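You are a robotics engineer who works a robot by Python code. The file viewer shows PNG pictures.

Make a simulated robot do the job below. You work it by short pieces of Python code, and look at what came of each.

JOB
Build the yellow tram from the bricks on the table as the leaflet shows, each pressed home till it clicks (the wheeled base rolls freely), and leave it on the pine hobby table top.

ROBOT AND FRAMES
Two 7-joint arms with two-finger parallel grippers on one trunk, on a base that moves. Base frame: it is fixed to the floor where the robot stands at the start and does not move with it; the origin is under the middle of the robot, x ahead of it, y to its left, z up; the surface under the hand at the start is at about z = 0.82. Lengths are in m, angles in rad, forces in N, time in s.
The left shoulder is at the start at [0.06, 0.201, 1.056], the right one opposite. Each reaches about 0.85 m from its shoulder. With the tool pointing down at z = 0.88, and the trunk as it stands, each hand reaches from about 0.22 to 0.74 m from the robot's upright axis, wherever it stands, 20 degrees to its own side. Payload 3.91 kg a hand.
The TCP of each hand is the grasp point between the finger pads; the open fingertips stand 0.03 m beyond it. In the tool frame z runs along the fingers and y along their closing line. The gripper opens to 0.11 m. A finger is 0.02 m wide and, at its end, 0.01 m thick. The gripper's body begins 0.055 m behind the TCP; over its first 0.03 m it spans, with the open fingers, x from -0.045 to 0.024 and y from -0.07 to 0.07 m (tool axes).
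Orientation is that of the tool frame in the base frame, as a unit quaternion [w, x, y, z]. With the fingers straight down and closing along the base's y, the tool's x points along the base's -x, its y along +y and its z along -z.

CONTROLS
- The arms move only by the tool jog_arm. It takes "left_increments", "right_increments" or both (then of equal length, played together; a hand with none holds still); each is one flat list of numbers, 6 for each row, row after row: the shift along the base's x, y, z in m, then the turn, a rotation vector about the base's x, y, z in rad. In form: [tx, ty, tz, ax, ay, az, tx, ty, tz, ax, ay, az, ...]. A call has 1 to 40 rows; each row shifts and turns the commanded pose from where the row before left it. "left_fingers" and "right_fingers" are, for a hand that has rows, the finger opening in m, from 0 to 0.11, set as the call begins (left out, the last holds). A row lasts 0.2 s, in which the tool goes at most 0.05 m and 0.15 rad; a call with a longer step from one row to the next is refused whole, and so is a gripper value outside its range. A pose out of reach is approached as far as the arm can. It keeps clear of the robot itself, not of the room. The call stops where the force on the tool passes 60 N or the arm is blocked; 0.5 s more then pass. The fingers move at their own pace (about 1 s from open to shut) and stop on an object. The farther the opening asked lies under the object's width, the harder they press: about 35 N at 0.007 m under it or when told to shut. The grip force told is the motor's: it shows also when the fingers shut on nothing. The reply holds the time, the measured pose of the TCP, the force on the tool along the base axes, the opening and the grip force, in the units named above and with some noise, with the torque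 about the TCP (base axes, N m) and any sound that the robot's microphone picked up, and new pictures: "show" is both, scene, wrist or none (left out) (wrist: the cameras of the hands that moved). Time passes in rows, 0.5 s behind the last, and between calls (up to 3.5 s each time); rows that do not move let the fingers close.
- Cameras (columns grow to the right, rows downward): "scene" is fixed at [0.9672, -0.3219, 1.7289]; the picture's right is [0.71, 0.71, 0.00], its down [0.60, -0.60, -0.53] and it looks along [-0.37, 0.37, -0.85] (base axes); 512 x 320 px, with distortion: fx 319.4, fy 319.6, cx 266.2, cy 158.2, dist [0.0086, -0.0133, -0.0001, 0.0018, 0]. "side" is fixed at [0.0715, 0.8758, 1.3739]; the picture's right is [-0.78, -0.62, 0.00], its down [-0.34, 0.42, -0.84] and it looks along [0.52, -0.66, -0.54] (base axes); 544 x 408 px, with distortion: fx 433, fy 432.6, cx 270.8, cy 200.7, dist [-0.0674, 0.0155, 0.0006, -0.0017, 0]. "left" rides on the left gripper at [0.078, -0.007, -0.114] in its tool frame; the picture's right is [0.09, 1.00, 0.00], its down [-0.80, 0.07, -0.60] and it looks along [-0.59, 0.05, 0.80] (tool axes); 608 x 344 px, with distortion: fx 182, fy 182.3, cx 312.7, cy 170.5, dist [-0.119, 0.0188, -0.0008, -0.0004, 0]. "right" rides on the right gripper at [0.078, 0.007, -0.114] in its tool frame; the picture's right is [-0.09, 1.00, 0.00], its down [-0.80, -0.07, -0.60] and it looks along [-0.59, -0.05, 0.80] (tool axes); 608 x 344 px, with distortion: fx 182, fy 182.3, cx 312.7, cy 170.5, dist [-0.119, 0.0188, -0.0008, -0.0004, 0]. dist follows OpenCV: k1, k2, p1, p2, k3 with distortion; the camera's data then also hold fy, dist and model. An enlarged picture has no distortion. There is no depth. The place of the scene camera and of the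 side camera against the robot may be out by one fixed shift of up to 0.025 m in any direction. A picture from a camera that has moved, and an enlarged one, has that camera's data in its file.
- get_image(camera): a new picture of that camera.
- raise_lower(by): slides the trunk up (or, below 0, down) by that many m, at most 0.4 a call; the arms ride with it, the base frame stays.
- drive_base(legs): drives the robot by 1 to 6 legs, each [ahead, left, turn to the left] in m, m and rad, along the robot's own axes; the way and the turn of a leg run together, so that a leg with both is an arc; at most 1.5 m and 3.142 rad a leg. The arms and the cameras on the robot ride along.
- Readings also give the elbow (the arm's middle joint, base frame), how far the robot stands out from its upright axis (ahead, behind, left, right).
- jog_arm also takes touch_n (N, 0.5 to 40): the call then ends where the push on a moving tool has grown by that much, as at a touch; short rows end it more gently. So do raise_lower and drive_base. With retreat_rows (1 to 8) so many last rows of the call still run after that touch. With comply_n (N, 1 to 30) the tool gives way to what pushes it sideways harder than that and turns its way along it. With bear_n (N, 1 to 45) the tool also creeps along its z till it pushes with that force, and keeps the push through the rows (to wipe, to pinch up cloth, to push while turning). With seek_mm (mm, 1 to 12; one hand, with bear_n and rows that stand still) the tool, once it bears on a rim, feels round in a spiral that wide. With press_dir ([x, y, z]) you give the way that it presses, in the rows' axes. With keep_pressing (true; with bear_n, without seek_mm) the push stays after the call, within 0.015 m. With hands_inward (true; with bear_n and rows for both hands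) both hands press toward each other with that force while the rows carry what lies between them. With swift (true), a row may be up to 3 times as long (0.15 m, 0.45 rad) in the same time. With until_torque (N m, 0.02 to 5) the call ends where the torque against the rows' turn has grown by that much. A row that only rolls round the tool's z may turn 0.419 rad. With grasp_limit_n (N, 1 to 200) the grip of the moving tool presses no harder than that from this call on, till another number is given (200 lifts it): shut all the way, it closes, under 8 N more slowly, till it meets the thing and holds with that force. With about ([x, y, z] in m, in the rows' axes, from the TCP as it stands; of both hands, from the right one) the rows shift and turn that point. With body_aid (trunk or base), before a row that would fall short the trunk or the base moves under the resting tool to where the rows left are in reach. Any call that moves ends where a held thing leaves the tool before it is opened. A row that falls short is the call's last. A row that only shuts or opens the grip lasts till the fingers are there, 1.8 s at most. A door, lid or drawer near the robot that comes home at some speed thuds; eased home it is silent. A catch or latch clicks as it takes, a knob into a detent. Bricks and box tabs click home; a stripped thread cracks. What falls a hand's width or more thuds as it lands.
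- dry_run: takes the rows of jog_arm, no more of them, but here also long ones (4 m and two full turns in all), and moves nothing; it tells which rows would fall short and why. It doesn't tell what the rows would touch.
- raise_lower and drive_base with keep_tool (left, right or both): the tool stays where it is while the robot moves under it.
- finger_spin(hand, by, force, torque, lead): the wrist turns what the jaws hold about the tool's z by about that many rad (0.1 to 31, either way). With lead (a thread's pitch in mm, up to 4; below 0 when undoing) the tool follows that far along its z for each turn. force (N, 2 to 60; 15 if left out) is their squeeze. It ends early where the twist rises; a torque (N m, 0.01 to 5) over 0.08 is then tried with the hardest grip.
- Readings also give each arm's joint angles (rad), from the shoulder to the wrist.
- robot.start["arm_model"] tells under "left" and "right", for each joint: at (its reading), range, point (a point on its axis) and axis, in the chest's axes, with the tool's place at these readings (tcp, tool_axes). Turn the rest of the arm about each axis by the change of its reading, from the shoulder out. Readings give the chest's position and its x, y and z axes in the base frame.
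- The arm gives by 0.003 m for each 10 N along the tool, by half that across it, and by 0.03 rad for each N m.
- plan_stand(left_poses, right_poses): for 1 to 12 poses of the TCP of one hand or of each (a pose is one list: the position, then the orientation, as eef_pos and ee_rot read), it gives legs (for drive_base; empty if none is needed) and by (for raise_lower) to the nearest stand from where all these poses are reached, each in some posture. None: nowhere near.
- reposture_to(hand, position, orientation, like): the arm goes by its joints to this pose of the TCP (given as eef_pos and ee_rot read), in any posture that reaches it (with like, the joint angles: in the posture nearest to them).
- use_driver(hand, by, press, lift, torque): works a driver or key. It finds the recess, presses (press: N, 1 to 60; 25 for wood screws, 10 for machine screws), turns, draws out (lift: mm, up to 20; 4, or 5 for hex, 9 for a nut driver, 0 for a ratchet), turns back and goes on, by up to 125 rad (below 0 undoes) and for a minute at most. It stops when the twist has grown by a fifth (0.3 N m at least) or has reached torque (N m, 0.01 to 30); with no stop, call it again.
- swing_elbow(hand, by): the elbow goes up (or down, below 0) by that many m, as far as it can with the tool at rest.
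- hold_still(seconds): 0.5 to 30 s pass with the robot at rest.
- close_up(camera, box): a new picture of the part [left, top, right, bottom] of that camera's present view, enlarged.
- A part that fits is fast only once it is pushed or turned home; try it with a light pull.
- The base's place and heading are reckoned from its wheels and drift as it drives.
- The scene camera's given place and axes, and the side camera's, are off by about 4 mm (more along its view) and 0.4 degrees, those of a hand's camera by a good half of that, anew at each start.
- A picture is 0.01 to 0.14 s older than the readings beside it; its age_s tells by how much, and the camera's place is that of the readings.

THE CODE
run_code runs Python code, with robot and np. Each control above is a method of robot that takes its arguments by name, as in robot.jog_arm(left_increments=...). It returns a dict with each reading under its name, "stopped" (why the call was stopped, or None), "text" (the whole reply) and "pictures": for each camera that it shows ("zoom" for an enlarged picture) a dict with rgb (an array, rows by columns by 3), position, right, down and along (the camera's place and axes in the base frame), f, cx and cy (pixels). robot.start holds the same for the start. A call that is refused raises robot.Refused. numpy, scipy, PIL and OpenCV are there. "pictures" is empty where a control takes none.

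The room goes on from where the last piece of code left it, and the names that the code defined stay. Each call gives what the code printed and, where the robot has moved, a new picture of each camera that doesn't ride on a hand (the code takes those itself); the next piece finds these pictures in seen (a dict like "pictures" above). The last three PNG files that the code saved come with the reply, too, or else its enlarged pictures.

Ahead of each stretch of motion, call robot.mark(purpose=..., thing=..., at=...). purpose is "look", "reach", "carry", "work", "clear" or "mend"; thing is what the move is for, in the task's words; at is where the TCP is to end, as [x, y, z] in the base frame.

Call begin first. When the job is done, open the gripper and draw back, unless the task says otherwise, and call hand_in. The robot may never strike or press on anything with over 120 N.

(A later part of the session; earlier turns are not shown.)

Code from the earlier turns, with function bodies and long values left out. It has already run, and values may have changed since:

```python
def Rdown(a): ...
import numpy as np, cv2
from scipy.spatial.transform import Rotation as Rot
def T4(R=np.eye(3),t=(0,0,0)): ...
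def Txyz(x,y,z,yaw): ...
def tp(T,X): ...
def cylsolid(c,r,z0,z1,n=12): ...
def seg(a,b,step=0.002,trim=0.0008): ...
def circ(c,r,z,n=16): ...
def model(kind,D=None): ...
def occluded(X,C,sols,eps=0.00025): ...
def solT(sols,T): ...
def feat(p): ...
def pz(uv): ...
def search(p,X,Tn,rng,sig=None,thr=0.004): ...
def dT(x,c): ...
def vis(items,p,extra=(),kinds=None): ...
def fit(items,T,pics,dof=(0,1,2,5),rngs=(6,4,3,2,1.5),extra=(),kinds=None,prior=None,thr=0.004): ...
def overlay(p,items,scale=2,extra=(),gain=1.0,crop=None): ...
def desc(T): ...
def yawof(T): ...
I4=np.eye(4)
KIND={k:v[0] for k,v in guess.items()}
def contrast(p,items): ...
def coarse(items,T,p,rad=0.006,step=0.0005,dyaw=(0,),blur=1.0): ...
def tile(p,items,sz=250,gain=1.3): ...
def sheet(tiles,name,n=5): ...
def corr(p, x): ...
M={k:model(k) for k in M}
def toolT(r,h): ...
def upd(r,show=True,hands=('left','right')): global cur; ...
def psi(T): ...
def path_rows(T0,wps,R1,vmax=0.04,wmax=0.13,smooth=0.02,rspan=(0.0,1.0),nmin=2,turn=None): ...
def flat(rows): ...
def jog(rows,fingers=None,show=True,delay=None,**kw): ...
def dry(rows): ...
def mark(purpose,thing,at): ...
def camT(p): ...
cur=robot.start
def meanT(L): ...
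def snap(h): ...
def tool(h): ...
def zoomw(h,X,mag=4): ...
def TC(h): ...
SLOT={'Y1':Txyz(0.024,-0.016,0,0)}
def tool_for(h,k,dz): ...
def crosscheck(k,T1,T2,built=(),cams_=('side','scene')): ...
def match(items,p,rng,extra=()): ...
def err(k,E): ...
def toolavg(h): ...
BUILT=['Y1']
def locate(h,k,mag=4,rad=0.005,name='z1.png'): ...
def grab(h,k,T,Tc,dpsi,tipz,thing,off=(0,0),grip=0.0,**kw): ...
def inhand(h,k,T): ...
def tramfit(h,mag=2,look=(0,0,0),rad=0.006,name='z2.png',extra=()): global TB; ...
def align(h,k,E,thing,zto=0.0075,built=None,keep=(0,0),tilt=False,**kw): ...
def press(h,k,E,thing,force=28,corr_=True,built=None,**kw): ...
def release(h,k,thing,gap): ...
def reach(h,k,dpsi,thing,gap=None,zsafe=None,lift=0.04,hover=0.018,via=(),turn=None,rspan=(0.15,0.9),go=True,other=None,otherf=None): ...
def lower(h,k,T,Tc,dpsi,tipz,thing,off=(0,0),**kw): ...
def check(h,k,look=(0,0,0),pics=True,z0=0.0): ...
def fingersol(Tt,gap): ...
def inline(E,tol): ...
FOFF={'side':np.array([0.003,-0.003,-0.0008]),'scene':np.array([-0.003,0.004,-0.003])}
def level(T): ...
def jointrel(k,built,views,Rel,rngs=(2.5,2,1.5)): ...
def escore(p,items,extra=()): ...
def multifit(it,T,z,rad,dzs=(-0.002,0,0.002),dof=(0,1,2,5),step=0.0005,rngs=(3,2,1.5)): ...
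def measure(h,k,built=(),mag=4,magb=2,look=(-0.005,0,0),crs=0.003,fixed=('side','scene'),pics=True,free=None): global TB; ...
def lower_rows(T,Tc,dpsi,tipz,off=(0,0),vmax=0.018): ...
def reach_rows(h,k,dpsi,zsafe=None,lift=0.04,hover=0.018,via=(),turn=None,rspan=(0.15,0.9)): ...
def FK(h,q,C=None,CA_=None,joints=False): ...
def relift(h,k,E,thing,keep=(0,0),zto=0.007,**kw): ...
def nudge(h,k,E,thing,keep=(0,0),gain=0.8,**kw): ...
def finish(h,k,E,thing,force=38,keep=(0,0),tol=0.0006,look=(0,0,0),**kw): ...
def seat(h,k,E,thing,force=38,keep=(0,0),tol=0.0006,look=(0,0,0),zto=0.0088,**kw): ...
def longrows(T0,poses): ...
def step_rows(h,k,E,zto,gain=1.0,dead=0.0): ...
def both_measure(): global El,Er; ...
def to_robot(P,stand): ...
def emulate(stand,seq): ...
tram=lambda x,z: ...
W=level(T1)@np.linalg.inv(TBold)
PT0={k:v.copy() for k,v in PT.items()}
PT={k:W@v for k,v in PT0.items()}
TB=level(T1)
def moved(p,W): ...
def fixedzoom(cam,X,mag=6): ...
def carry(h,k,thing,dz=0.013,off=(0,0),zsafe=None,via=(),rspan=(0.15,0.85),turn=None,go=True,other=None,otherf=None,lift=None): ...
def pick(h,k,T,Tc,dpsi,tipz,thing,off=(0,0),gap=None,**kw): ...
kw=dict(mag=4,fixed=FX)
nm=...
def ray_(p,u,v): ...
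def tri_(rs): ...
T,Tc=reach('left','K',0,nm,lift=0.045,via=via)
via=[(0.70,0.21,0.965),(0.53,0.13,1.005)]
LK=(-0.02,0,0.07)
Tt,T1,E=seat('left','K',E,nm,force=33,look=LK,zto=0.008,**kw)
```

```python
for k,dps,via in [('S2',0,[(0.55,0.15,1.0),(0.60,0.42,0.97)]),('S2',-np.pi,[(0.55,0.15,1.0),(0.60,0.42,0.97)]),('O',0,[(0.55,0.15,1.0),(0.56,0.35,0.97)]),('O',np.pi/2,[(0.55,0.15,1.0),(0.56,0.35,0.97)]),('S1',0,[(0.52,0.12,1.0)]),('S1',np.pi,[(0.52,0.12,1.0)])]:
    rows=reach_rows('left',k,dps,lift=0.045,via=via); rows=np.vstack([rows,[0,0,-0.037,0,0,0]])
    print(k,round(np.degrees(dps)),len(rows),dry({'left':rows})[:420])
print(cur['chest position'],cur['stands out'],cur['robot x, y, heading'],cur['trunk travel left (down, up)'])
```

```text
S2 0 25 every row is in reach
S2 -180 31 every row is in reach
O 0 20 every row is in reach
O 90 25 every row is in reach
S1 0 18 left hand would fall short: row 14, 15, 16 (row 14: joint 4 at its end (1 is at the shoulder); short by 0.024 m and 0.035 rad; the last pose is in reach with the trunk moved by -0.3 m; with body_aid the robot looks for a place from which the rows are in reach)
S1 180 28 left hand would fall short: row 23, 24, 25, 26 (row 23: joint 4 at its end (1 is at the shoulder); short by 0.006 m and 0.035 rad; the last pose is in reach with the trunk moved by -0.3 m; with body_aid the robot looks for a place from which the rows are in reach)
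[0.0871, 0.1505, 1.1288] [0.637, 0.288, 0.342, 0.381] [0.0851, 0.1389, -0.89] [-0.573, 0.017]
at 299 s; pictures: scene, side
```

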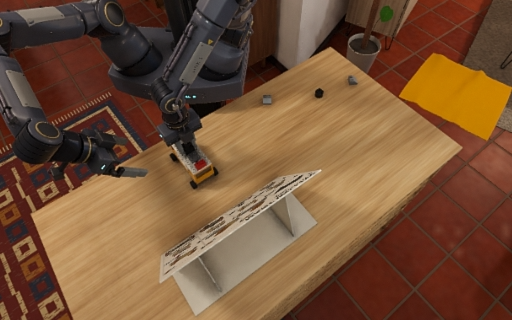

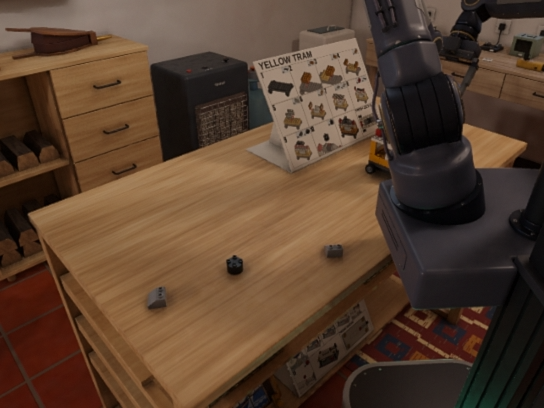

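```python
Tt=toolavg('left'); p0=Tt[:3,3]; g=PT['S1'][:3,3]
for dps in [0,np.pi]:
  for dx,zh in [(0,0.882),(0,0.892),(-0.012,0.882)]:
    gx=g[:2]+dx*np.array([0.9,0.45])
    wps=[[p0[0],p0[1],1.0],(0.52,0.12,0.985),(0.48,0.27,0.91),[gx[0],gx[1],zh],[gx[0],gx[1],0.854]]
    rows=path_rows(Tt,wps,Rdown(yawof(PT['S1'])+dps),smooth=0.012,rspan=(0.15,0.8))
    print(round(np.degrees(dps)),dx,zh,len(rows),dry({'left':rows})[:260])
print(desc(Tt))
```

```text
0 0 0.882 18 left hand would fall short: row 16, 17 (row 16: joint 4 at its end (1 is at the shoulder); short by 0.014 m and 0.0 rad; the last pose is in reach with the trunk moved by -0.3 m; with body_aid the robot looks for a place from which the rows are in reach)
0 0 0.892 18 left hand would fall short: row 16 (row 16: joint 4 at its end (1 is at the shoulder); short by 0.023 m and 0.0 rad; the last pose is in reach with the trunk moved by -0.3 m; with body_aid the robot looks for a place from which the rows are in reach)
0 -0.012 0.882 18 left hand would fall short: row 16, 17 (row 16: joint 4 at its end (1 is at the shoulder); short by 0.026 m and 0.0 rad; the last pose is in reach with the trunk moved by -0.3 m; with body_aid the robot looks for a place from which the rows are in reach)
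180 0 0.882 29 left hand would fall short: row 27, 28 (row 27: joint 4 at its end (1 is at the shoulder); short by 0.013 m and 0.0 rad; the last pose is in reach with the trunk moved by -0.3 m; with body_aid the robot looks for a place from which the rows are in reach)
180 0 0.892 29 left hand would fall short: row 27, 28 (row 27: joint 4 at its end (1 is at the shoulder); short by 0.022 m and 0.0 rad; the last pose is in reach with the trunk moved by -0.3 m; with body_aid the robot looks for a place from which the rows are in reach)
180 -0.012 0.882 29 left hand would fall short: row 27, 28 (row 27: joint 4 at its end (1 is at the shoulder); short by 0.026 m and 0.0 rad; the last pose is in reach with the trunk moved by -0.3 m; with body_aid the robot looks for a place from which the rows are in reach)
xyz 0.4049 -0.0953 0.9569 yaw 170.97 tilt(x,y) -0.02 -0.08
at 299 s; pictures: scene, side
```

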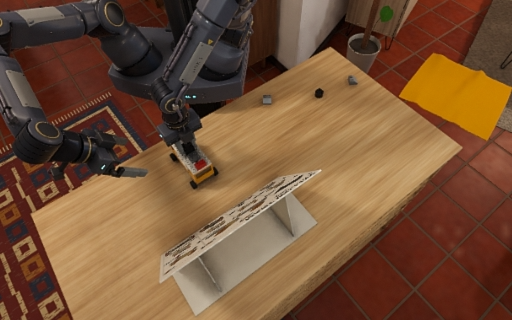

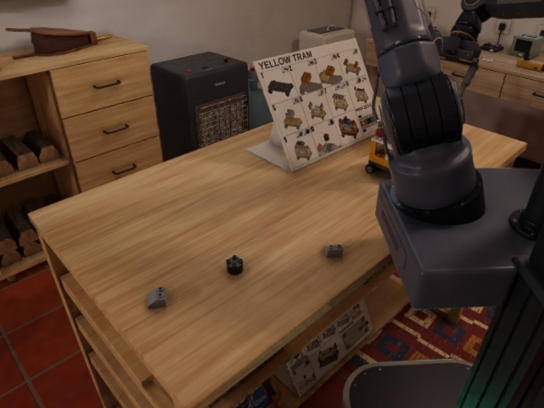

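```python
def se2(a,l,th):
    if abs(th)<1e-9: return Txyz(a,l,0,0)
    s,c=np.sin(th)/th,(1-np.cos(th))/th
    return Txyz(s*a-c*l,c*a+s*l,0,th)
x,y,th=cur['robot x, y, heading']; B0=Txyz(x,y,0,th); LEG=np.array([-0.018,-0.1675,0.8747])
Tr=toolT(cur,'right'); Tl=toolT(cur,'left'); prev=Tr; rows=[]
for s in np.linspace(0,1,21)[1:]:
    B=B0@se2(*(LEG*s)); Tn=B0@np.linalg.inv(B)@Tr
    rows.append(np.r_[Tn[:3,3]-prev[:3,3],Rot.from_matrix(Tn[:3,:3]@prev[:3,:3].T).as_rotvec()]); prev=Tn
    if round(s*20)%5==0: print(round(s,2),desc(B),'left',np.round((B@np.linalg.inv(B0)@Tl)[:3,3],3))
print(dry({'right':np.array(rows)}))
print(cur['right_elbow'],cur['right_joint angles'])
```

```text
0.25 xyz 0.0525 0.1124 0.0000 yaw -38.46 tilt(x,y) 0.00 0.00 left [ 0.416 -0.047  0.956]
0.5 xyz 0.0264 0.0794 0.0000 yaw -25.93 tilt(x,y) 0.00 0.00 left [0.416 0.003 0.956]
0.75 xyz 0.0081 0.0416 0.0000 yaw -13.41 tilt(x,y) 0.00 0.00 left [0.405 0.052 0.956]
1.0 xyz -0.0015 0.0006 0.0000 yaw -0.88 tilt(x,y) 0.00 0.00 left [0.384 0.096 0.956]
every row is in reach
[0.0627, -0.3212, 1.2719] [0.173, 1.042, 0.771, 1.201, -0.361, 1.429, -1.705]
at 299 s; pictures: scene, side
```

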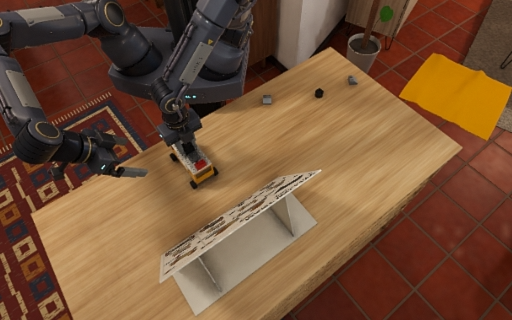

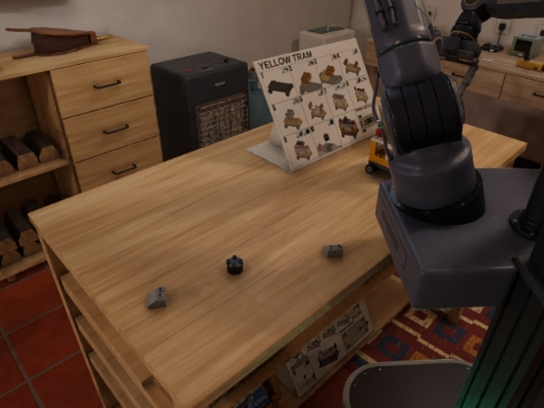

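```python
release('left','K',nm,0.055)
p=toolT(cur,'left')[:3,3]; mark('clear',nm,p+[0,0,0.055])
jog({'left':[[0,0,0.015,0,0,0],[0,0,0.025,0,0,0],[0,0,0.015,0,0,0]]})
nm='first grey slope'
mark('reach',nm,[0.384,0.096,1.012])
r=robot.drive_base(legs=[list(map(float,LEG))],keep_tool='right'); print(r['text'][:1500]); upd(r)
```

```text
left pos [0.405, -0.0951, 1.0103] psi -9.2 lean [0.35 0.09] F [-0.1, 0.3, 0.1] M [0.02, -0.02, 0.0] gap 0.0546 grip 0.1
   time: 301.3 | left joints allow a turn about the tool's z of: [5.061, -2.967] | stopped: None
time: 308.8
left_eef_pos: [0.3837, 0.1112, 1.0097]
left_ee_rot: [0.0, -0.364, 0.931, 0.003]
left_wrist_force: [-0.6, -0.2, -0.2]
left_ft_torque: [-0.02, 0.02, 0.01]
left_finger_gap: 0.0546
left_grip_force: 0.1
left_joint angles: [-0.18, 0.541, 0.278, 1.983, -0.623, 0.901, 1.623]
left_elbow: [0.2257, 0.2761, 1.4114]
right_eef_pos: [0.3934, -0.2401, 1.0486]
right_ee_rot: [0.233, -0.624, 0.718, 0.202]
right_wrist_force: [0.6, 0.6, 0.7]
right_ft_torque: [-0.03, 0.0, -0.01]
right_finger_gap: 0.1099
right_grip_force: 0.0
right_joint angles: [1.089, 0.384, 0.815, 1.925, 0.028, 0.944, -1.765]
right_elbow: [0.121, -0.4098, 1.3829]
trunk travel left (down, up): [-0.573, 0.017]
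robot x, y, heading: [-0.0064, 0.0056, 0.013]
stands out: [0.466, 0.287, 0.361, 0.467]
chest position: [-0.0013, 0.0184, 1.1303]
chest axes: [[0.9999, 0.0114, -0.0015], [-0.0114, 0.9999, -0.0125], [0.0014, 0.0125, 0.9999]]
left pos [0.3837, 0.1112, 1.0097] psi 42.7 lean [-0.13  0.32] F [-0.6, -0.2, -0.2] M [-0.02, 0.02, 0.01] gap 0.0546 grip 0.1
right pos [0.3934, -0.2401, 1.0486] psi 82.0 lean [ 4.73 33.28] F [0.6, 0.6, 0.7] M [-0.03, 0.0, -0.01] gap 0.1099 grip 0.0
   time: 308.8 | stopped: None
at 309 s; pictures: scene, side
```

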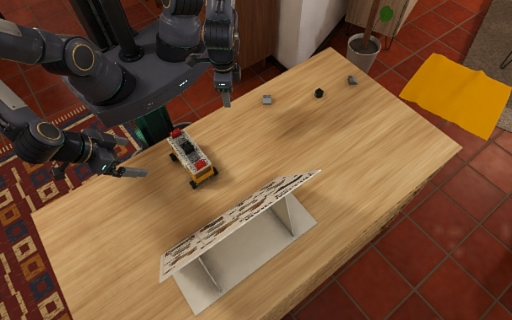

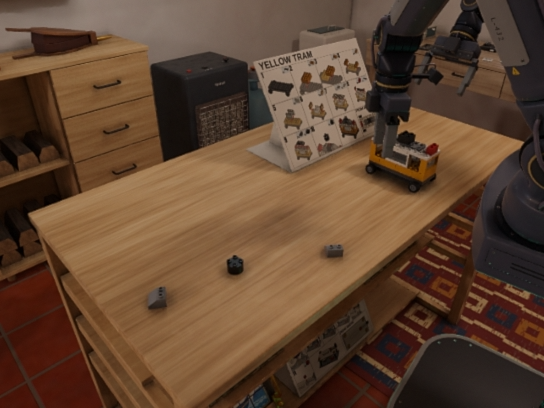

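```python
print(desc(W))
TB0=np.linalg.inv(W)@TB; print('orig',desc(TB0))
it=[(M['base'],I4)]+[(M[KIND[b]],SLOT[b]) for b in BUILT]
est={}
for h in ['right','left']:
    z=zoomw(h,tp(TB0,[0,0,0.04]),mag=2)
    A,s=multifit(it,TB0,z,0.012); A2,s2=fit(it,A,[z],dof=(0,1,2,5),rngs=(4,3,2,1.5)); est[h]=A2
    print(h,desc(A2),s2['med'],s2['n'])
    overlay(z,[(a,A2@b) for a,b in it],gain=1.4).save('p1.png' if h=='right' else 'p2.png')
```

```text
xyz -0.0031 0.0056 -0.0000 yaw -1.74 tilt(x,y) 0.00 0.00
orig xyz 0.4081 -0.0895 0.8536 yaw -7.60 tilt(x,y) 0.00 0.00
right xyz 0.4060 -0.0842 0.8528 yaw -7.02 tilt(x,y) 0.00 0.00 0.377 2581
left xyz 0.4050 -0.0851 0.8514 yaw -7.66 tilt(x,y) 0.00 0.00 0.238 1137
at 309 s; pictures: p1.png, p2.png
```

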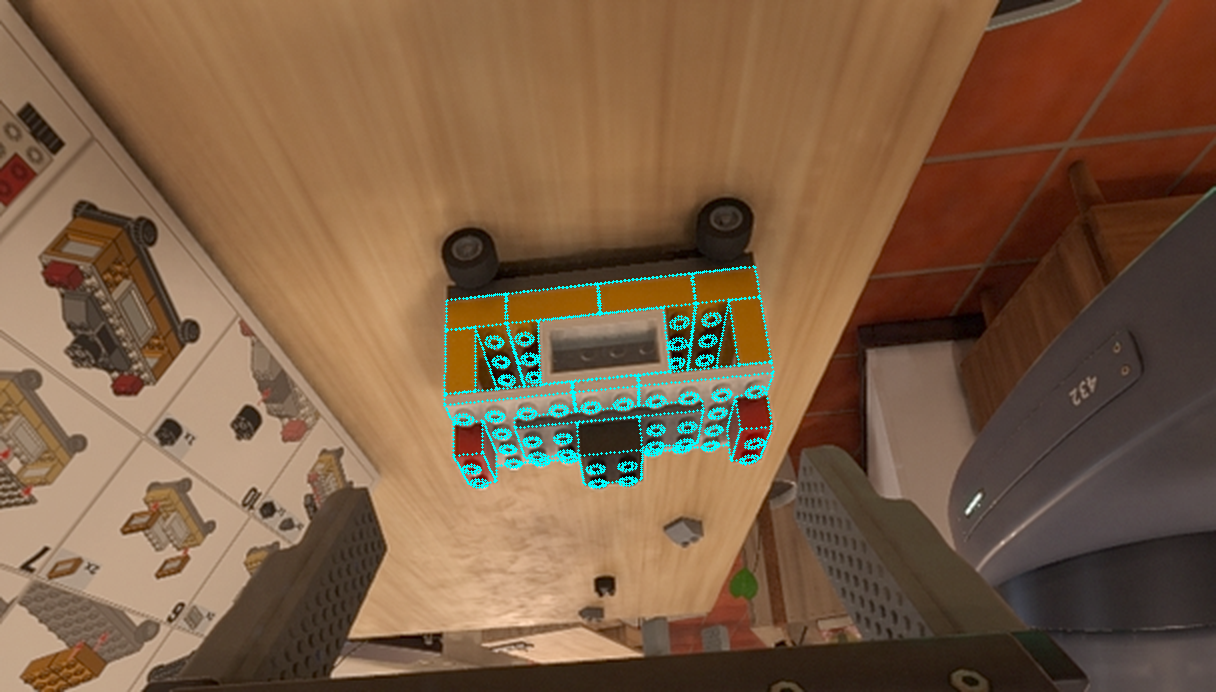

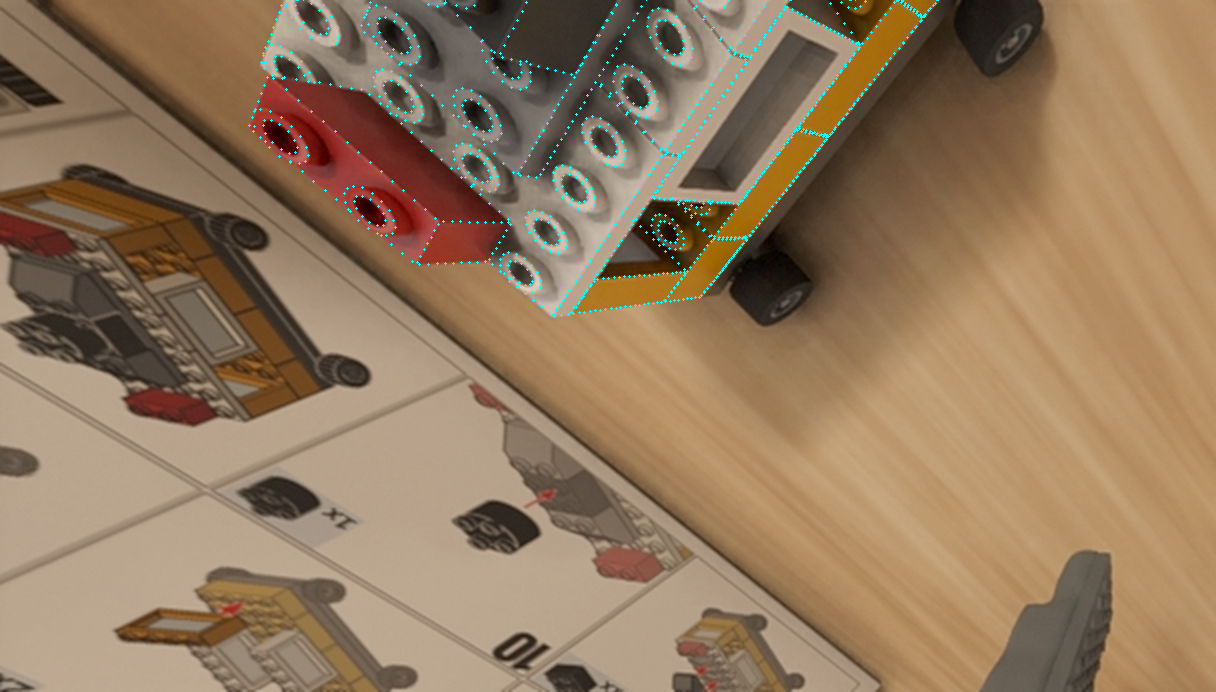

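```python
TB=Txyz(0.4050,-0.0855,0.8525,np.radians(-7.6))
W=TB@np.linalg.inv(level(TB0)); W[2,3]=0; print(desc(W))
for k in ['S1','S2','O']: PT[k]=W@PT0[k]; print(k,desc(PT[k]))
# check against the left camera from where it stands
z=zoomw('left',PT['S1'][:3,3]+[0,0,0.01],mag=5); A=coarse([(M['slope'],I4)],PT['S1'],z,0.008); A,s=fit([(M['slope'],I4)],A,[z],rngs=(4,3,2)); print('S1 seen',desc(A),s['med'],s['n'])
overlay(z,[(M['slope'],A)],gain=1.3).save('p1.png')
rows=reach_rows('left','S1',0,lift=0.0); print(len(rows),dry({'left':rows}))
```

```text
xyz -0.0031 0.0040 0.0000 yaw 0.00 tilt(x,y) 0.00 0.00
S1 xyz 0.3803 0.2884 0.8205 yaw -45.64 tilt(x,y) 0.00 0.00
S2 xyz 0.5479 0.5976 0.8205 yaw 50.16 tilt(x,y) 0.00 0.00
O xyz 0.4990 0.4496 0.8205 yaw -3.10 tilt(x,y) 0.00 0.00
S1 seen xyz 0.3785 0.2874 0.8206 yaw -45.77 tilt(x,y) 0.00 0.00 0.154 92
17 every row is in reach
at 309 s; pictures: scene, side, p1.png
```

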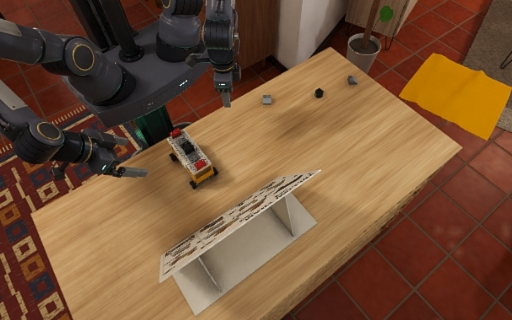

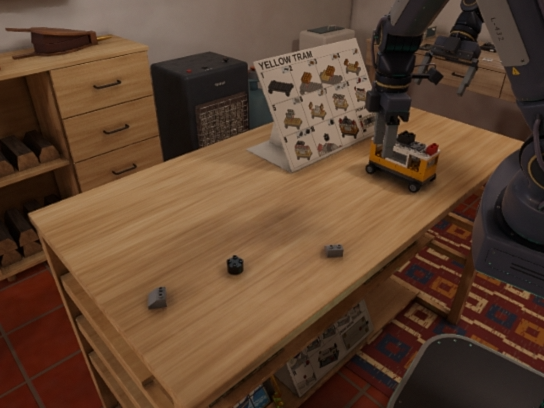

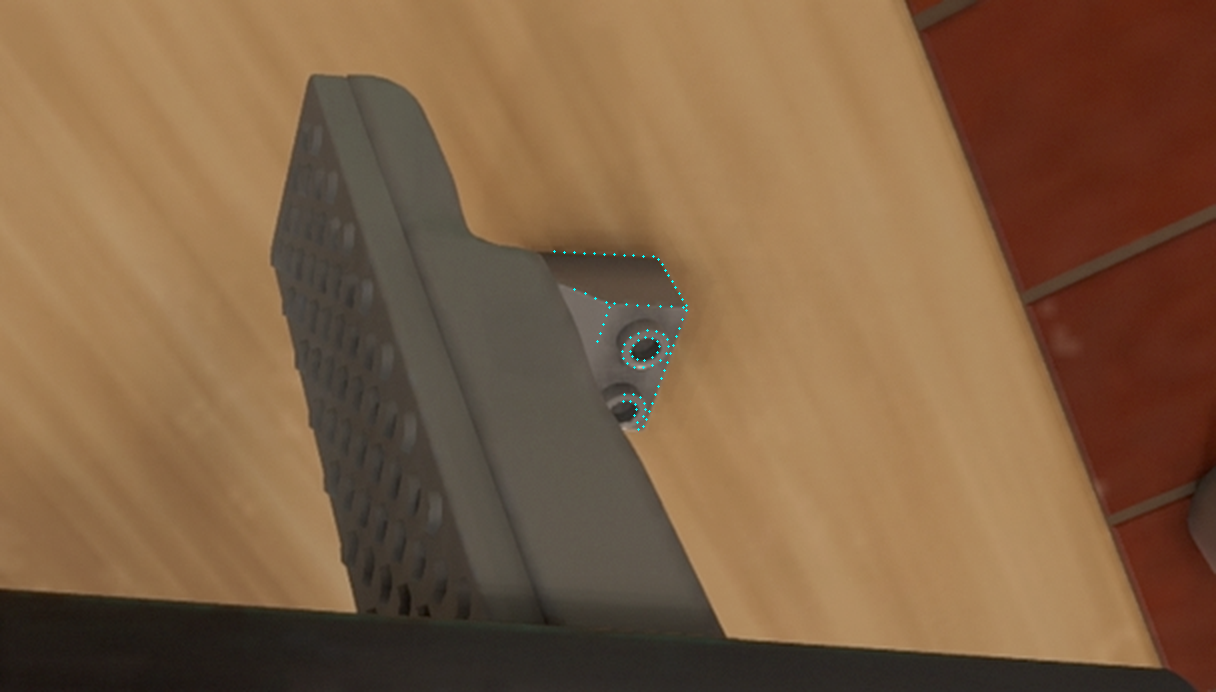

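```python
PT['S1']=T4(t=(-0.001,-0.0005,0))@PT['S1']
T,Tc=reach('left','S1',0,nm,lift=-0.002,rspan=(0.0,0.85))
```

```text
16 rows [0.3793 0.2879 0.8917] every row is in reach
left pos [0.377, 0.2857, 0.8919] psi -45.4 lean [ 0.11 -0.04] F [0.2, -0.7, 0.0] M [0.02, -0.02, 0.02] gap 0.0546 grip 0.1
   time: 313.1 | left joints allow a turn about the tool's z of: [2.967, -5.061] | stopped: None
S1 xyz 0.3767 0.2879 0.8206 yaw -45.75 tilt(x,y) 0.00 0.00 0.301 172 was [0.3793 0.2879]
at 313 s; pictures: scene, side, z1.png
```

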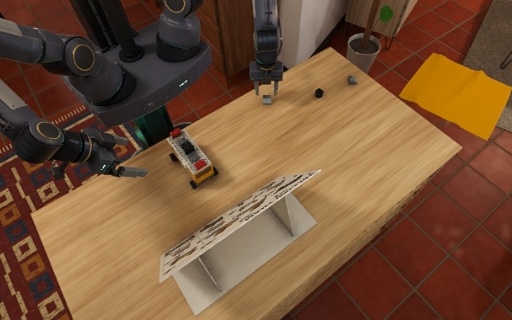

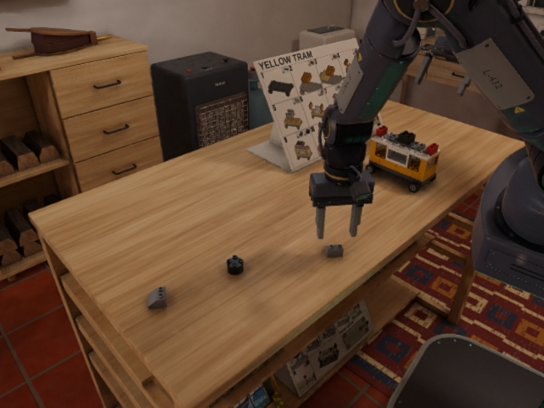

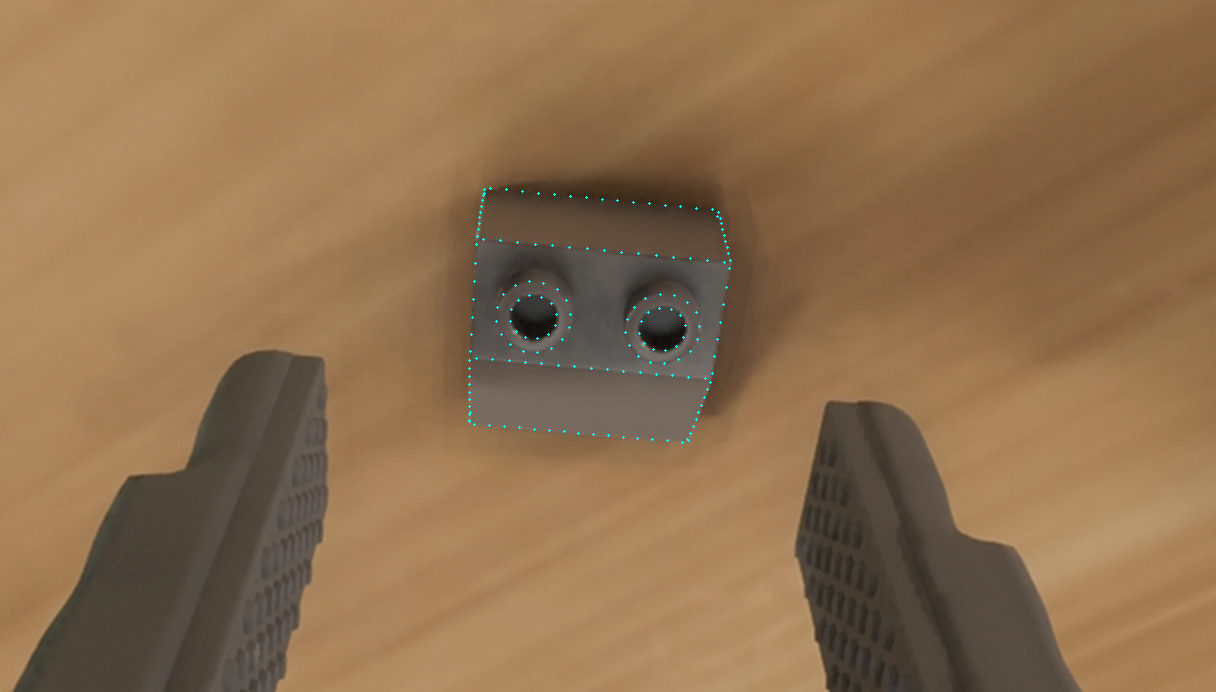

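```python
T2=pick('left','S1',T,Tc,0,0.003,nm)
via=[(0.41,0.10,1.005)]
rows=carry('left','S1',nm,dz=0.015,off=(0.005,0),via=via,lift=0.06,zsafe=1.005,go=False)
```

```text
left pos [0.377, 0.2892, 0.8536] psi -45.9 lean [-0.19 -0.17] F [-0.5, -0.2, 0.1] M [-0.01, 0.03, -0.02] gap 0.0546 grip 0.0
   time: 314.5 | left joints allow a turn about the tool's z of: [2.967, -5.061] | stopped: None
left pos [0.3766, 0.2892, 0.8534] psi -45.9 lean [ 0.21 -0.09] F [0.5, -0.7, 0.1] M [0.0, -0.04, -0.02] gap 0.031 grip 35.4
   time: 315.6 | left joints allow a turn about the tool's z of: [2.967, -5.061] | stopped: None
held xyz 0.3763 0.2880 0.8209 yaw -47.07 tilt(x,y) 0.00 0.00 0.342 | in tool [ 0.4 -1.3 32.7] tilt [-0.06  0.12]
18 rows; psi -6.5 [ 0.4422 -0.0892  0.9706] every row is in reach
at 316 s; pictures: scene, side, z1.png
```

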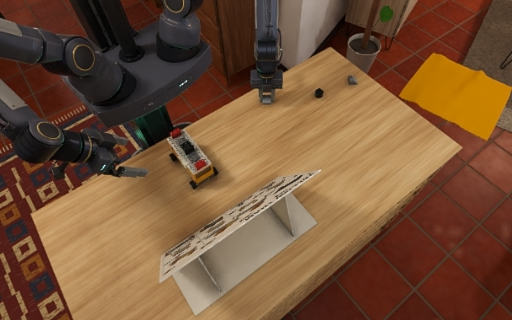

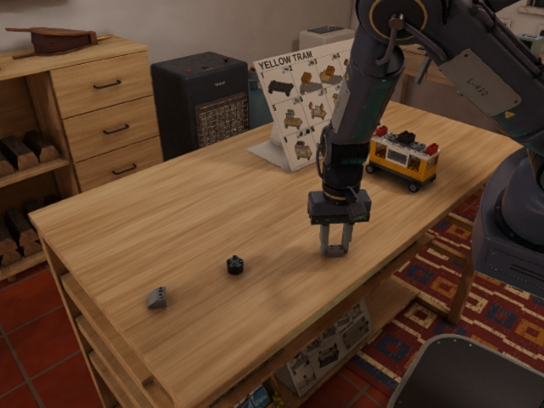

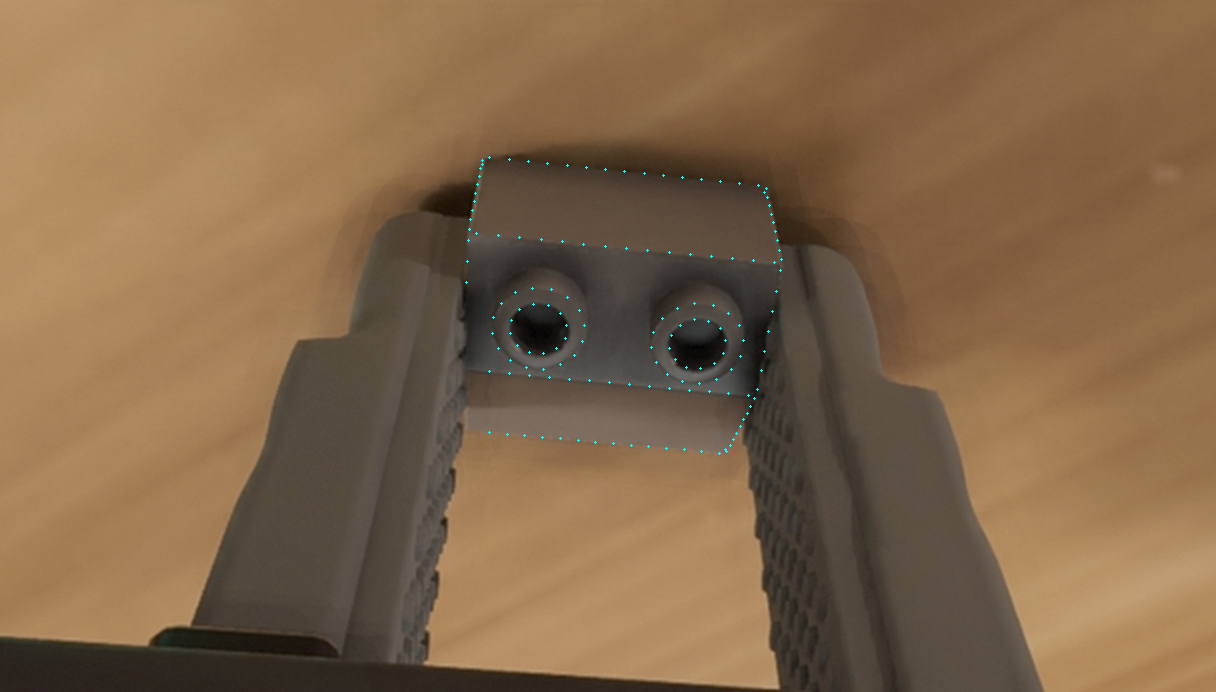

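```python
rows=carry('left','S1',nm,dz=0.015,off=(0.005,0),via=via,lift=0.06,zsafe=1.005)
FX=('right','side','scene'); kw=dict(mag=4,fixed=FX); LK=(0.0,0,0.07)
FOFF['right']=np.array([0.001,0.001,0.0008])
Tt,T1,E=measure('left','S1',BUILT,look=LK,crs=0.004,**kw)
```

```text
18 rows; psi -6.5 [ 0.4422 -0.0892  0.9706] every row is in reach
left pos [0.4409, -0.0896, 0.9721] psi -6.8 lean [-0.02 -0.34] F [-0.7, -0.4, -0.8] M [-0.01, -0.02, -0.01] gap 0.031 grip 35.0
   time: 319.7 | left joints allow a turn about the tool's z of: [4.189, -3.142] | stopped: None
in tool [ 0.4 -1.  32.7] | tram xyz 0.4055 -0.0860 0.8526 yaw -7.74 tilt(x,y) 0.00 0.00 0.253 1178
hand [ 3.4 -0.4 15.7] | right [ 3.5 -1.  15.7] 0.31 | side [ 4.  -0.3 15.7] 0.27 | scene [ 4.  -0.5 15.7] 0.21 | TRI [ 3.8 -0.4 15.5]
REL xyz 0.0036 -0.0004 0.0153 yaw 0.12 tilt(x,y) 0.11 -0.17 [(0, 0, 395, 0.4), (0, 1, 145, 0.33), (0, 0, 1176, 0.25), (1, 0, 1793, 0.3), (1, 1, 93, 0.25), (2, 0, 1998, 0.37), (2, 1, 88, 0.8), (3, 0, 1115, 0.24), (3, 1, 50, 0.34)]
at 320 s; pictures: scene, side, z1.png
```

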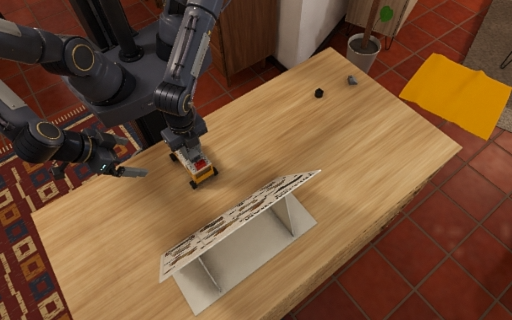

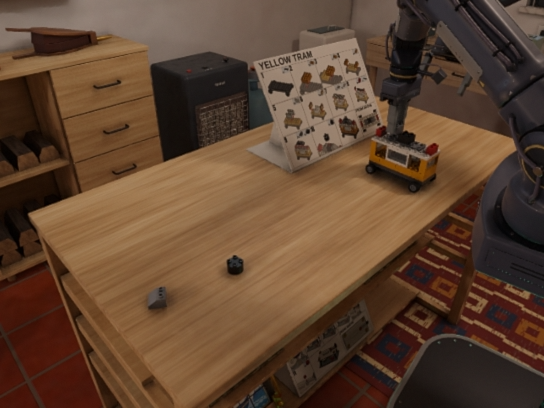

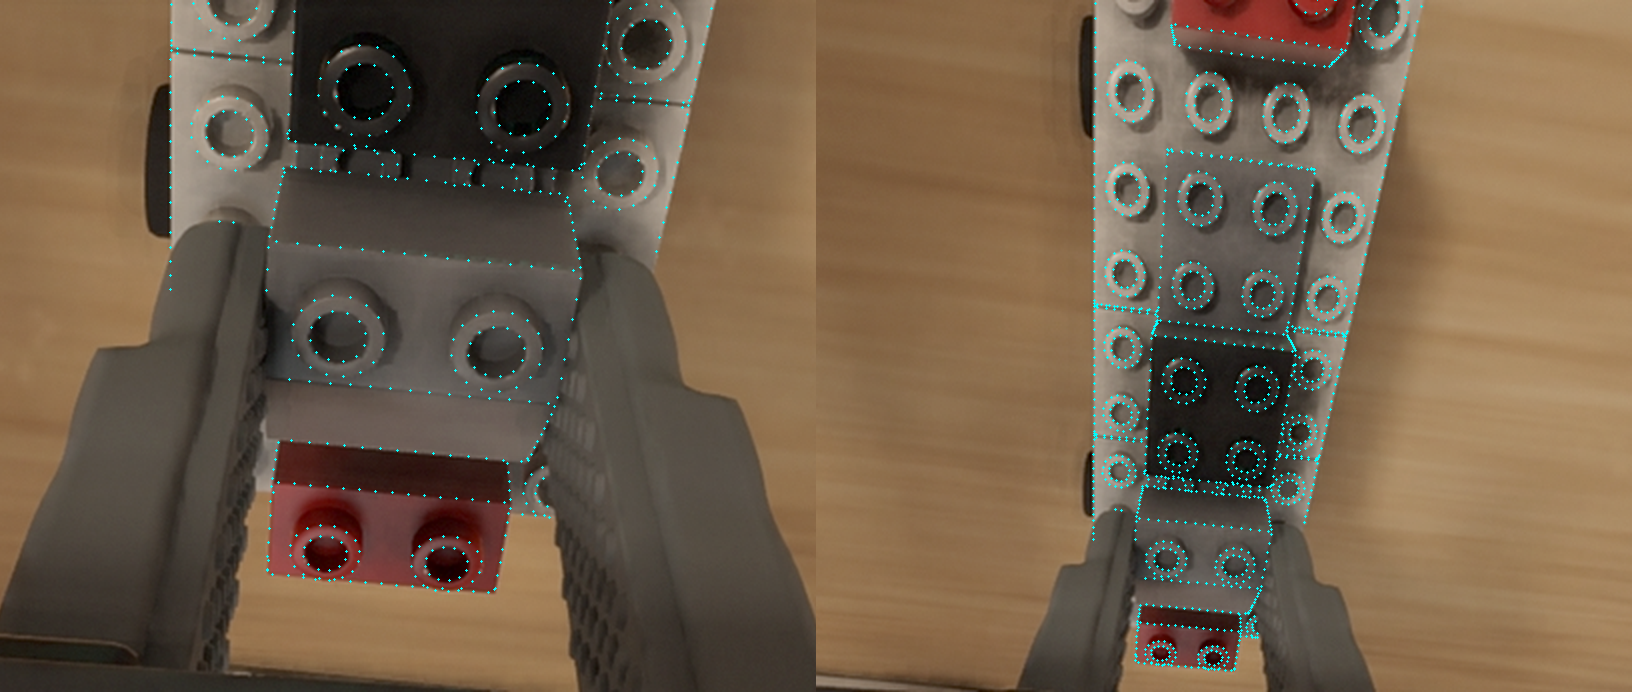

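```python
Tt,T1,E=seat('left','S1',E,nm,force=33,keep=(0.0002,0),look=LK,zto=0.0085,**kw)
```

```text
left pos [0.439, -0.0892, 0.9647] psi -6.8 lean [-0.02 -0.34] F [-0.8, -0.9, 0.7] M [-0.02, 0.02, -0.02] gap 0.031 grip 34.7
   time: 320.8 | left joints allow a turn about the tool's z of: [4.189, -3.142] | stopped: None
in tool [ 0.4 -1.  32.8] | tram xyz 0.4044 -0.0848 0.8523 yaw -7.72 tilt(x,y) 0.00 0.00 0.236 1135
hand [ 1.  -0.2  8.4] | right [ 1.2 -0.4  8.4] 0.30 | side [ 0.8 -0.   8.4] 0.22 | scene [ 1.  -0.3  8.4] 0.20 | TRI [ 1.  -0.3  8.3]
REL xyz 0.0011 -0.0003 0.0083 yaw -0.06 tilt(x,y) -0.14 0.02 [(0, 0, 432, 0.4), (0, 1, 126, 0.34), (0, 0, 1126, 0.23), (1, 0, 1870, 0.31), (1, 1, 94, 0.34), (2, 0, 2070, 0.38), (2, 1, 81, 0.28), (3, 0, 1064, 0.22), (3, 1, 51, 0.13)]
left pos [0.4371, -0.088, 0.9613] psi -6.8 lean [-0.02 -0.34] F [-0.8, 0.9, 1.1] M [-0.01, 0.02, 0.01] gap 0.031 grip 35.3
   time: 321.5 | left joints allow a turn about the tool's z of: [4.189, -3.142] | stopped: None
in tool [ 0.4 -1.  32.9] | tram xyz 0.4053 -0.0855 0.8526 yaw -7.60 tilt(x,y) 0.00 0.00 0.243 1113
hand [-0.3  0.4  6.5] | right [-0.1  0.1  6.5] 0.26 | drop side 0.38 | scene [0.  0.2 6.5] 0.14 | TRI [-0.1  0.4  6.3]
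REL xyz -0.0001 0.0003 0.0063 yaw -0.10 tilt(x,y) 0.06 0.04 [(0, 0, 412, 0.4), (0, 1, 122, 0.34), (0, 0, 1105, 0.24), (1, 0, 1897, 0.28), (1, 1, 83, 0.29), (2, 0, 1069, 0.24), (2, 1, 51, 0.15)]
left pos [0.4391, -0.0887, 0.9558] psi -6.7 lean [ 0.1  -0.24] F [1.6, 1.2, 1.0] M [0.02, -0.06, 0.03] gap 0.031 grip 35.3
   time: 324.5 | left joints allow a turn about the tool's z of: [4.189, -3.142] | heard: click | stopped in row 12 (left hand): the force on the tool changed by as much as was asked; the commanded pose now lies on the row's line, as far along as the tool got | stopped: stopped in row 12 (left hand): the force on the tool changed by as much as was asked; the commanded pose now lies on the row's line, as far along as the tool got
in tool [ 0.5 -1.1 32.7] | tram xyz 0.4066 -0.0864 0.8523 yaw -7.65 tilt(x,y) 0.00 0.00 0.25 1050
hand [-0.3  0.1  0.4] | right [ 0.  -0.4  0.4] 0.28 | drop side 0.39 | scene [0.3 0.1 0.4] 0.35 | TRI [ 0.1  0.2 -0. ]
REL xyz 0.0000 0.0001 0.0000 yaw 0.01 tilt(x,y) -0.09 -0.27 [(0, 0, 387, 0.44), (0, 1, 115, 0.25), (0, 0, 1050, 0.25), (1, 0, 1977, 0.3), (1, 1, 77, 0.36), (2, 0, 1015, 0.22), (2, 1, 46, 0.31)]
at 325 s; pictures: scene, side, z1.png, z2.png
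```

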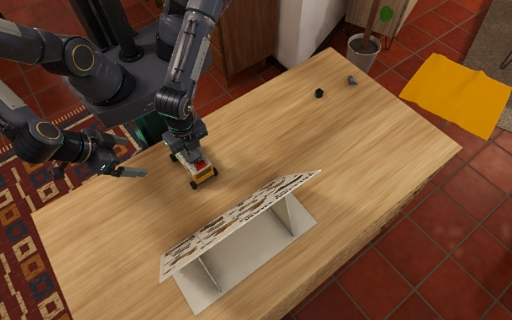

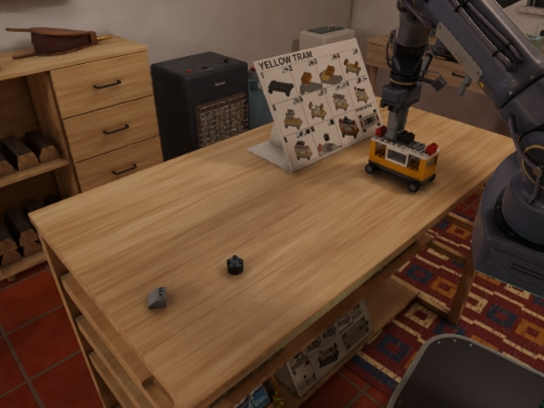

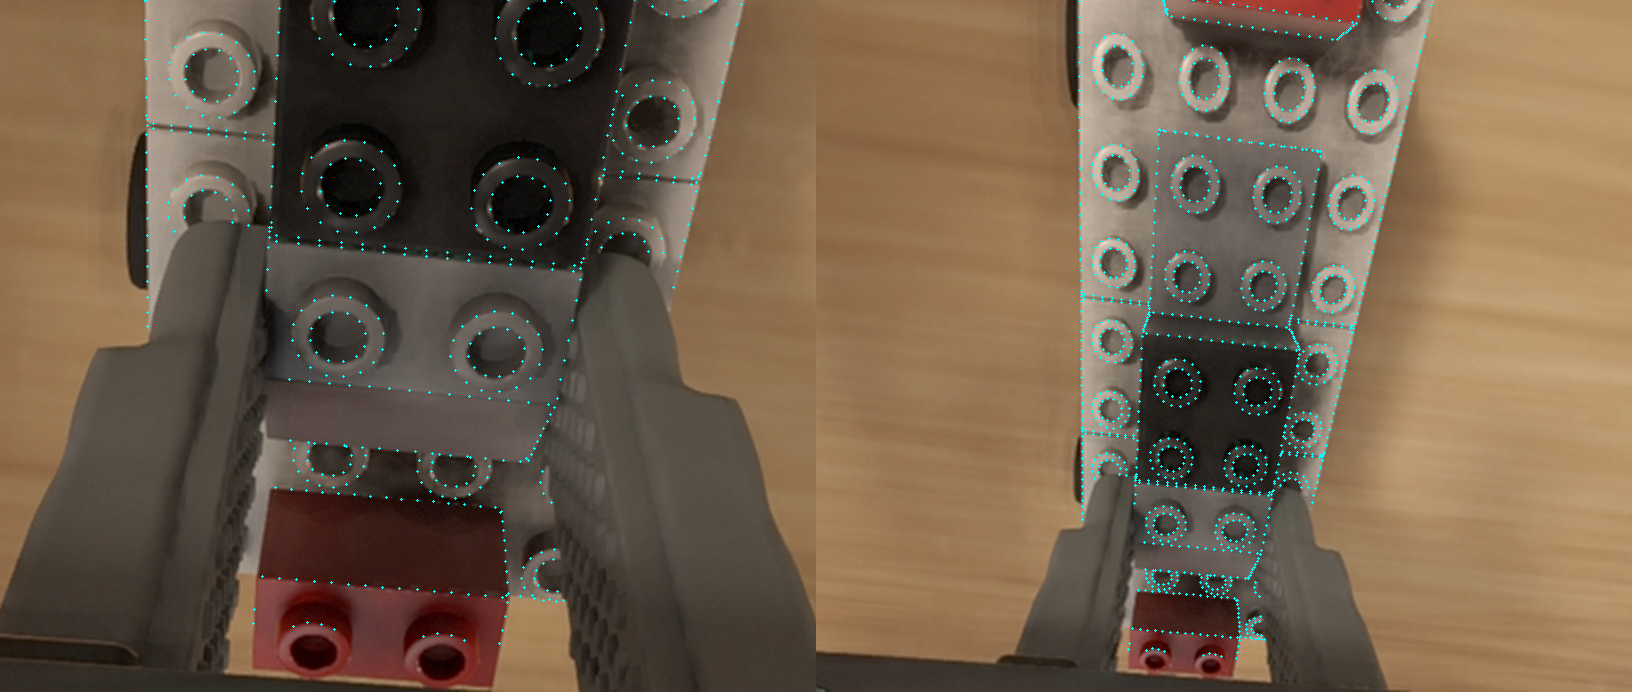

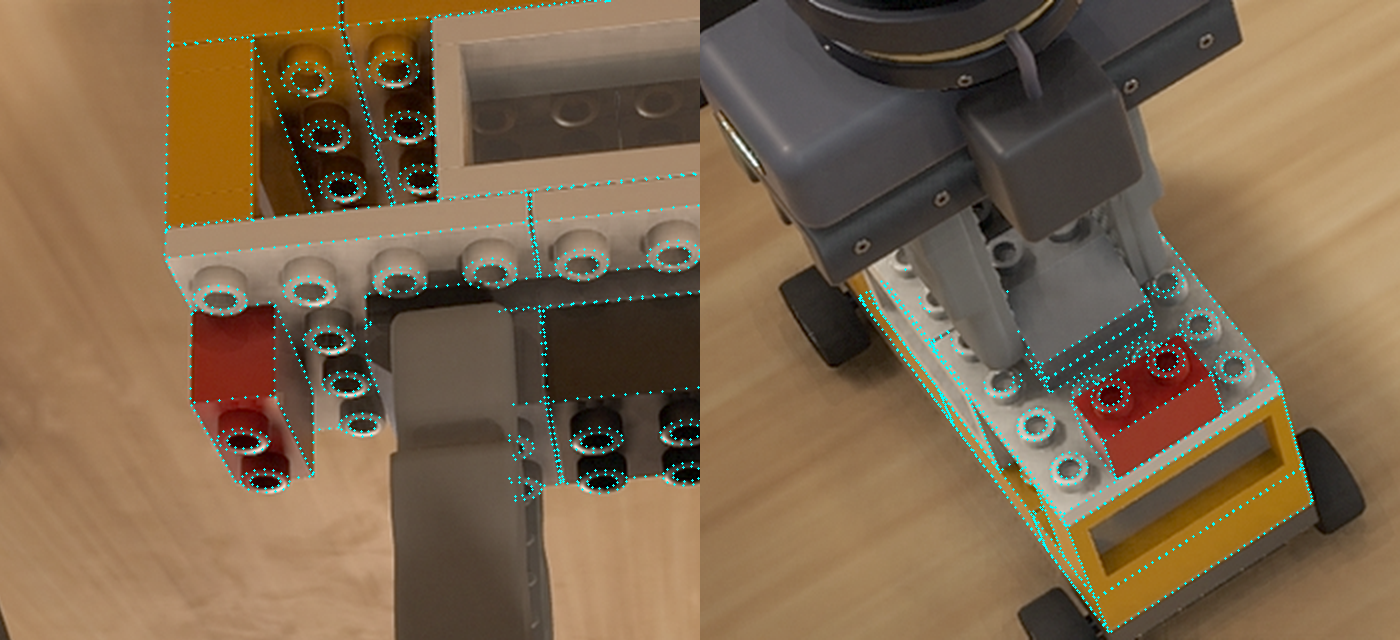

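```python
PT['S2']=T4(t=(-0.002,-0.0005,0))@PT['S2']; PT['O']=T4(t=(-0.002,-0.0005,0))@PT['O']
via=[(0.46,0.10,1.005)]
rows=reach_rows('left','S2',-np.pi,lift=0.05,via=via,rspan=(0.1,0.9)); t=dry({'left':np.vstack([rows,[0,0,-0.038,0,0,0]])}); print(len(rows),t)
if t.startswith('every row'):
    release('left','S1',nm,0.055)
    nm='second grey slope'
    T,Tc=reach('left','S2',-np.pi,nm,lift=0.05,via=via,rspan=(0.1,0.9))
```

```text
29 every row is in reach
29 rows [0.5459 0.5971 0.8917] every row is in reach
left pos [0.5456, 0.5981, 0.8905] psi -130.1 lean [-0.37 -0.3 ] F [-0.4, 0.2, -1.0] M [-0.02, 0.0, -0.04] gap 0.0549 grip 0.0
   time: 332.2 | left joints allow a turn about the tool's z of: [0.175, -5.76] | stopped: None
S2 xyz 0.5472 0.6000 0.8218 yaw 49.92 tilt(x,y) 0.00 0.00 0.302 159 was [0.5459 0.5971]
at 332 s; pictures: scene, side, z1.png
```

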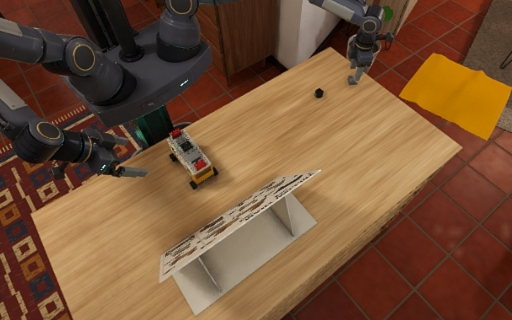

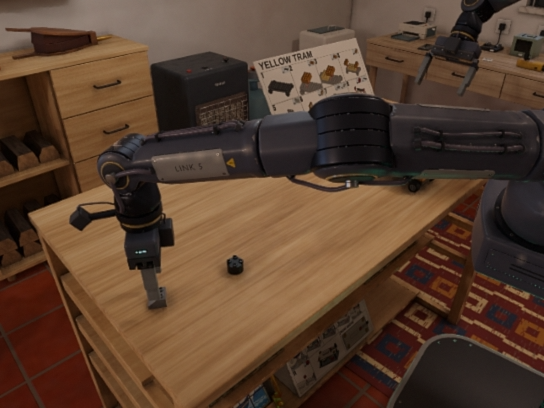

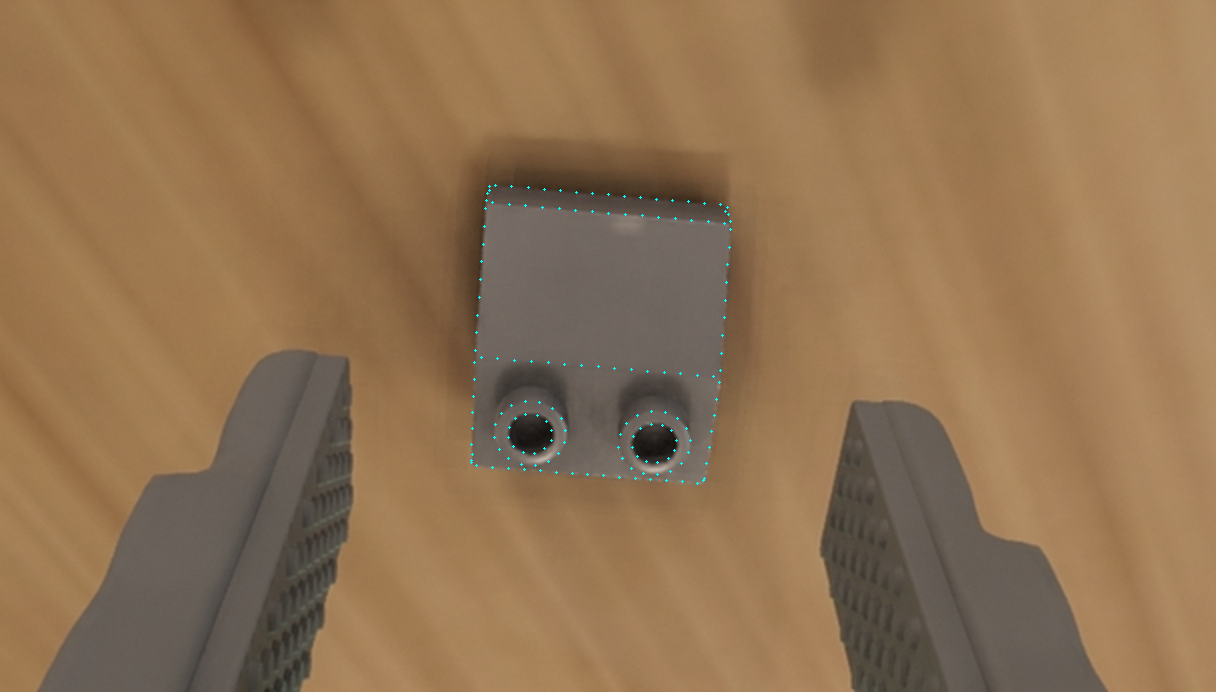

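```python
print(cur['left_elbow'],cur['left_joint angles'])
T2=pick('left','S2',T,Tc,-np.pi,0.003,nm)
via=[(0.42,0.10,1.005)]
rows=carry('left','S2',nm,dz=0.015,off=(-0.005,0),via=via,lift=0.06,zsafe=1.005,rspan=(0.05,0.8),go=False)
print(cur['left_elbow'])
```

```text
[0.2646, 0.4653, 1.1769] [0.808, 1.166, 0.667, 0.613, -0.944, 1.335, -2.67]
left pos [0.547, 0.5994, 0.8538] psi -129.8 lean [-0.05  0.1 ] F [-1.5, 0.5, 0.3] M [0.03, 0.0, -0.01] gap 0.0549 grip 0.0
   time: 333.6 | left joints allow a turn about the tool's z of: [0.175, -5.76] | stopped: None
left pos [0.5471, 0.599, 0.8539] psi -129.7 lean [0.16 0.2 ] F [0.0, -0.1, 0.8] M [0.02, -0.02, -0.01] gap 0.031 grip 35.3
   time: 334.8 | left joints allow a turn about the tool's z of: [0.175, -5.76] | stopped: None
held xyz 0.5459 0.5990 0.8207 yaw 50.06 tilt(x,y) 0.00 0.00 0.287 | in tool [ 0.3 -1.2 33.4] tilt [ 0.23 -0.13]
32 rows; psi -7.2 [ 0.3705 -0.0803  0.9711] every row is in reach
[0.2698, 0.4652, 1.1551]
at 335 s; pictures: scene, side, z1.png
```

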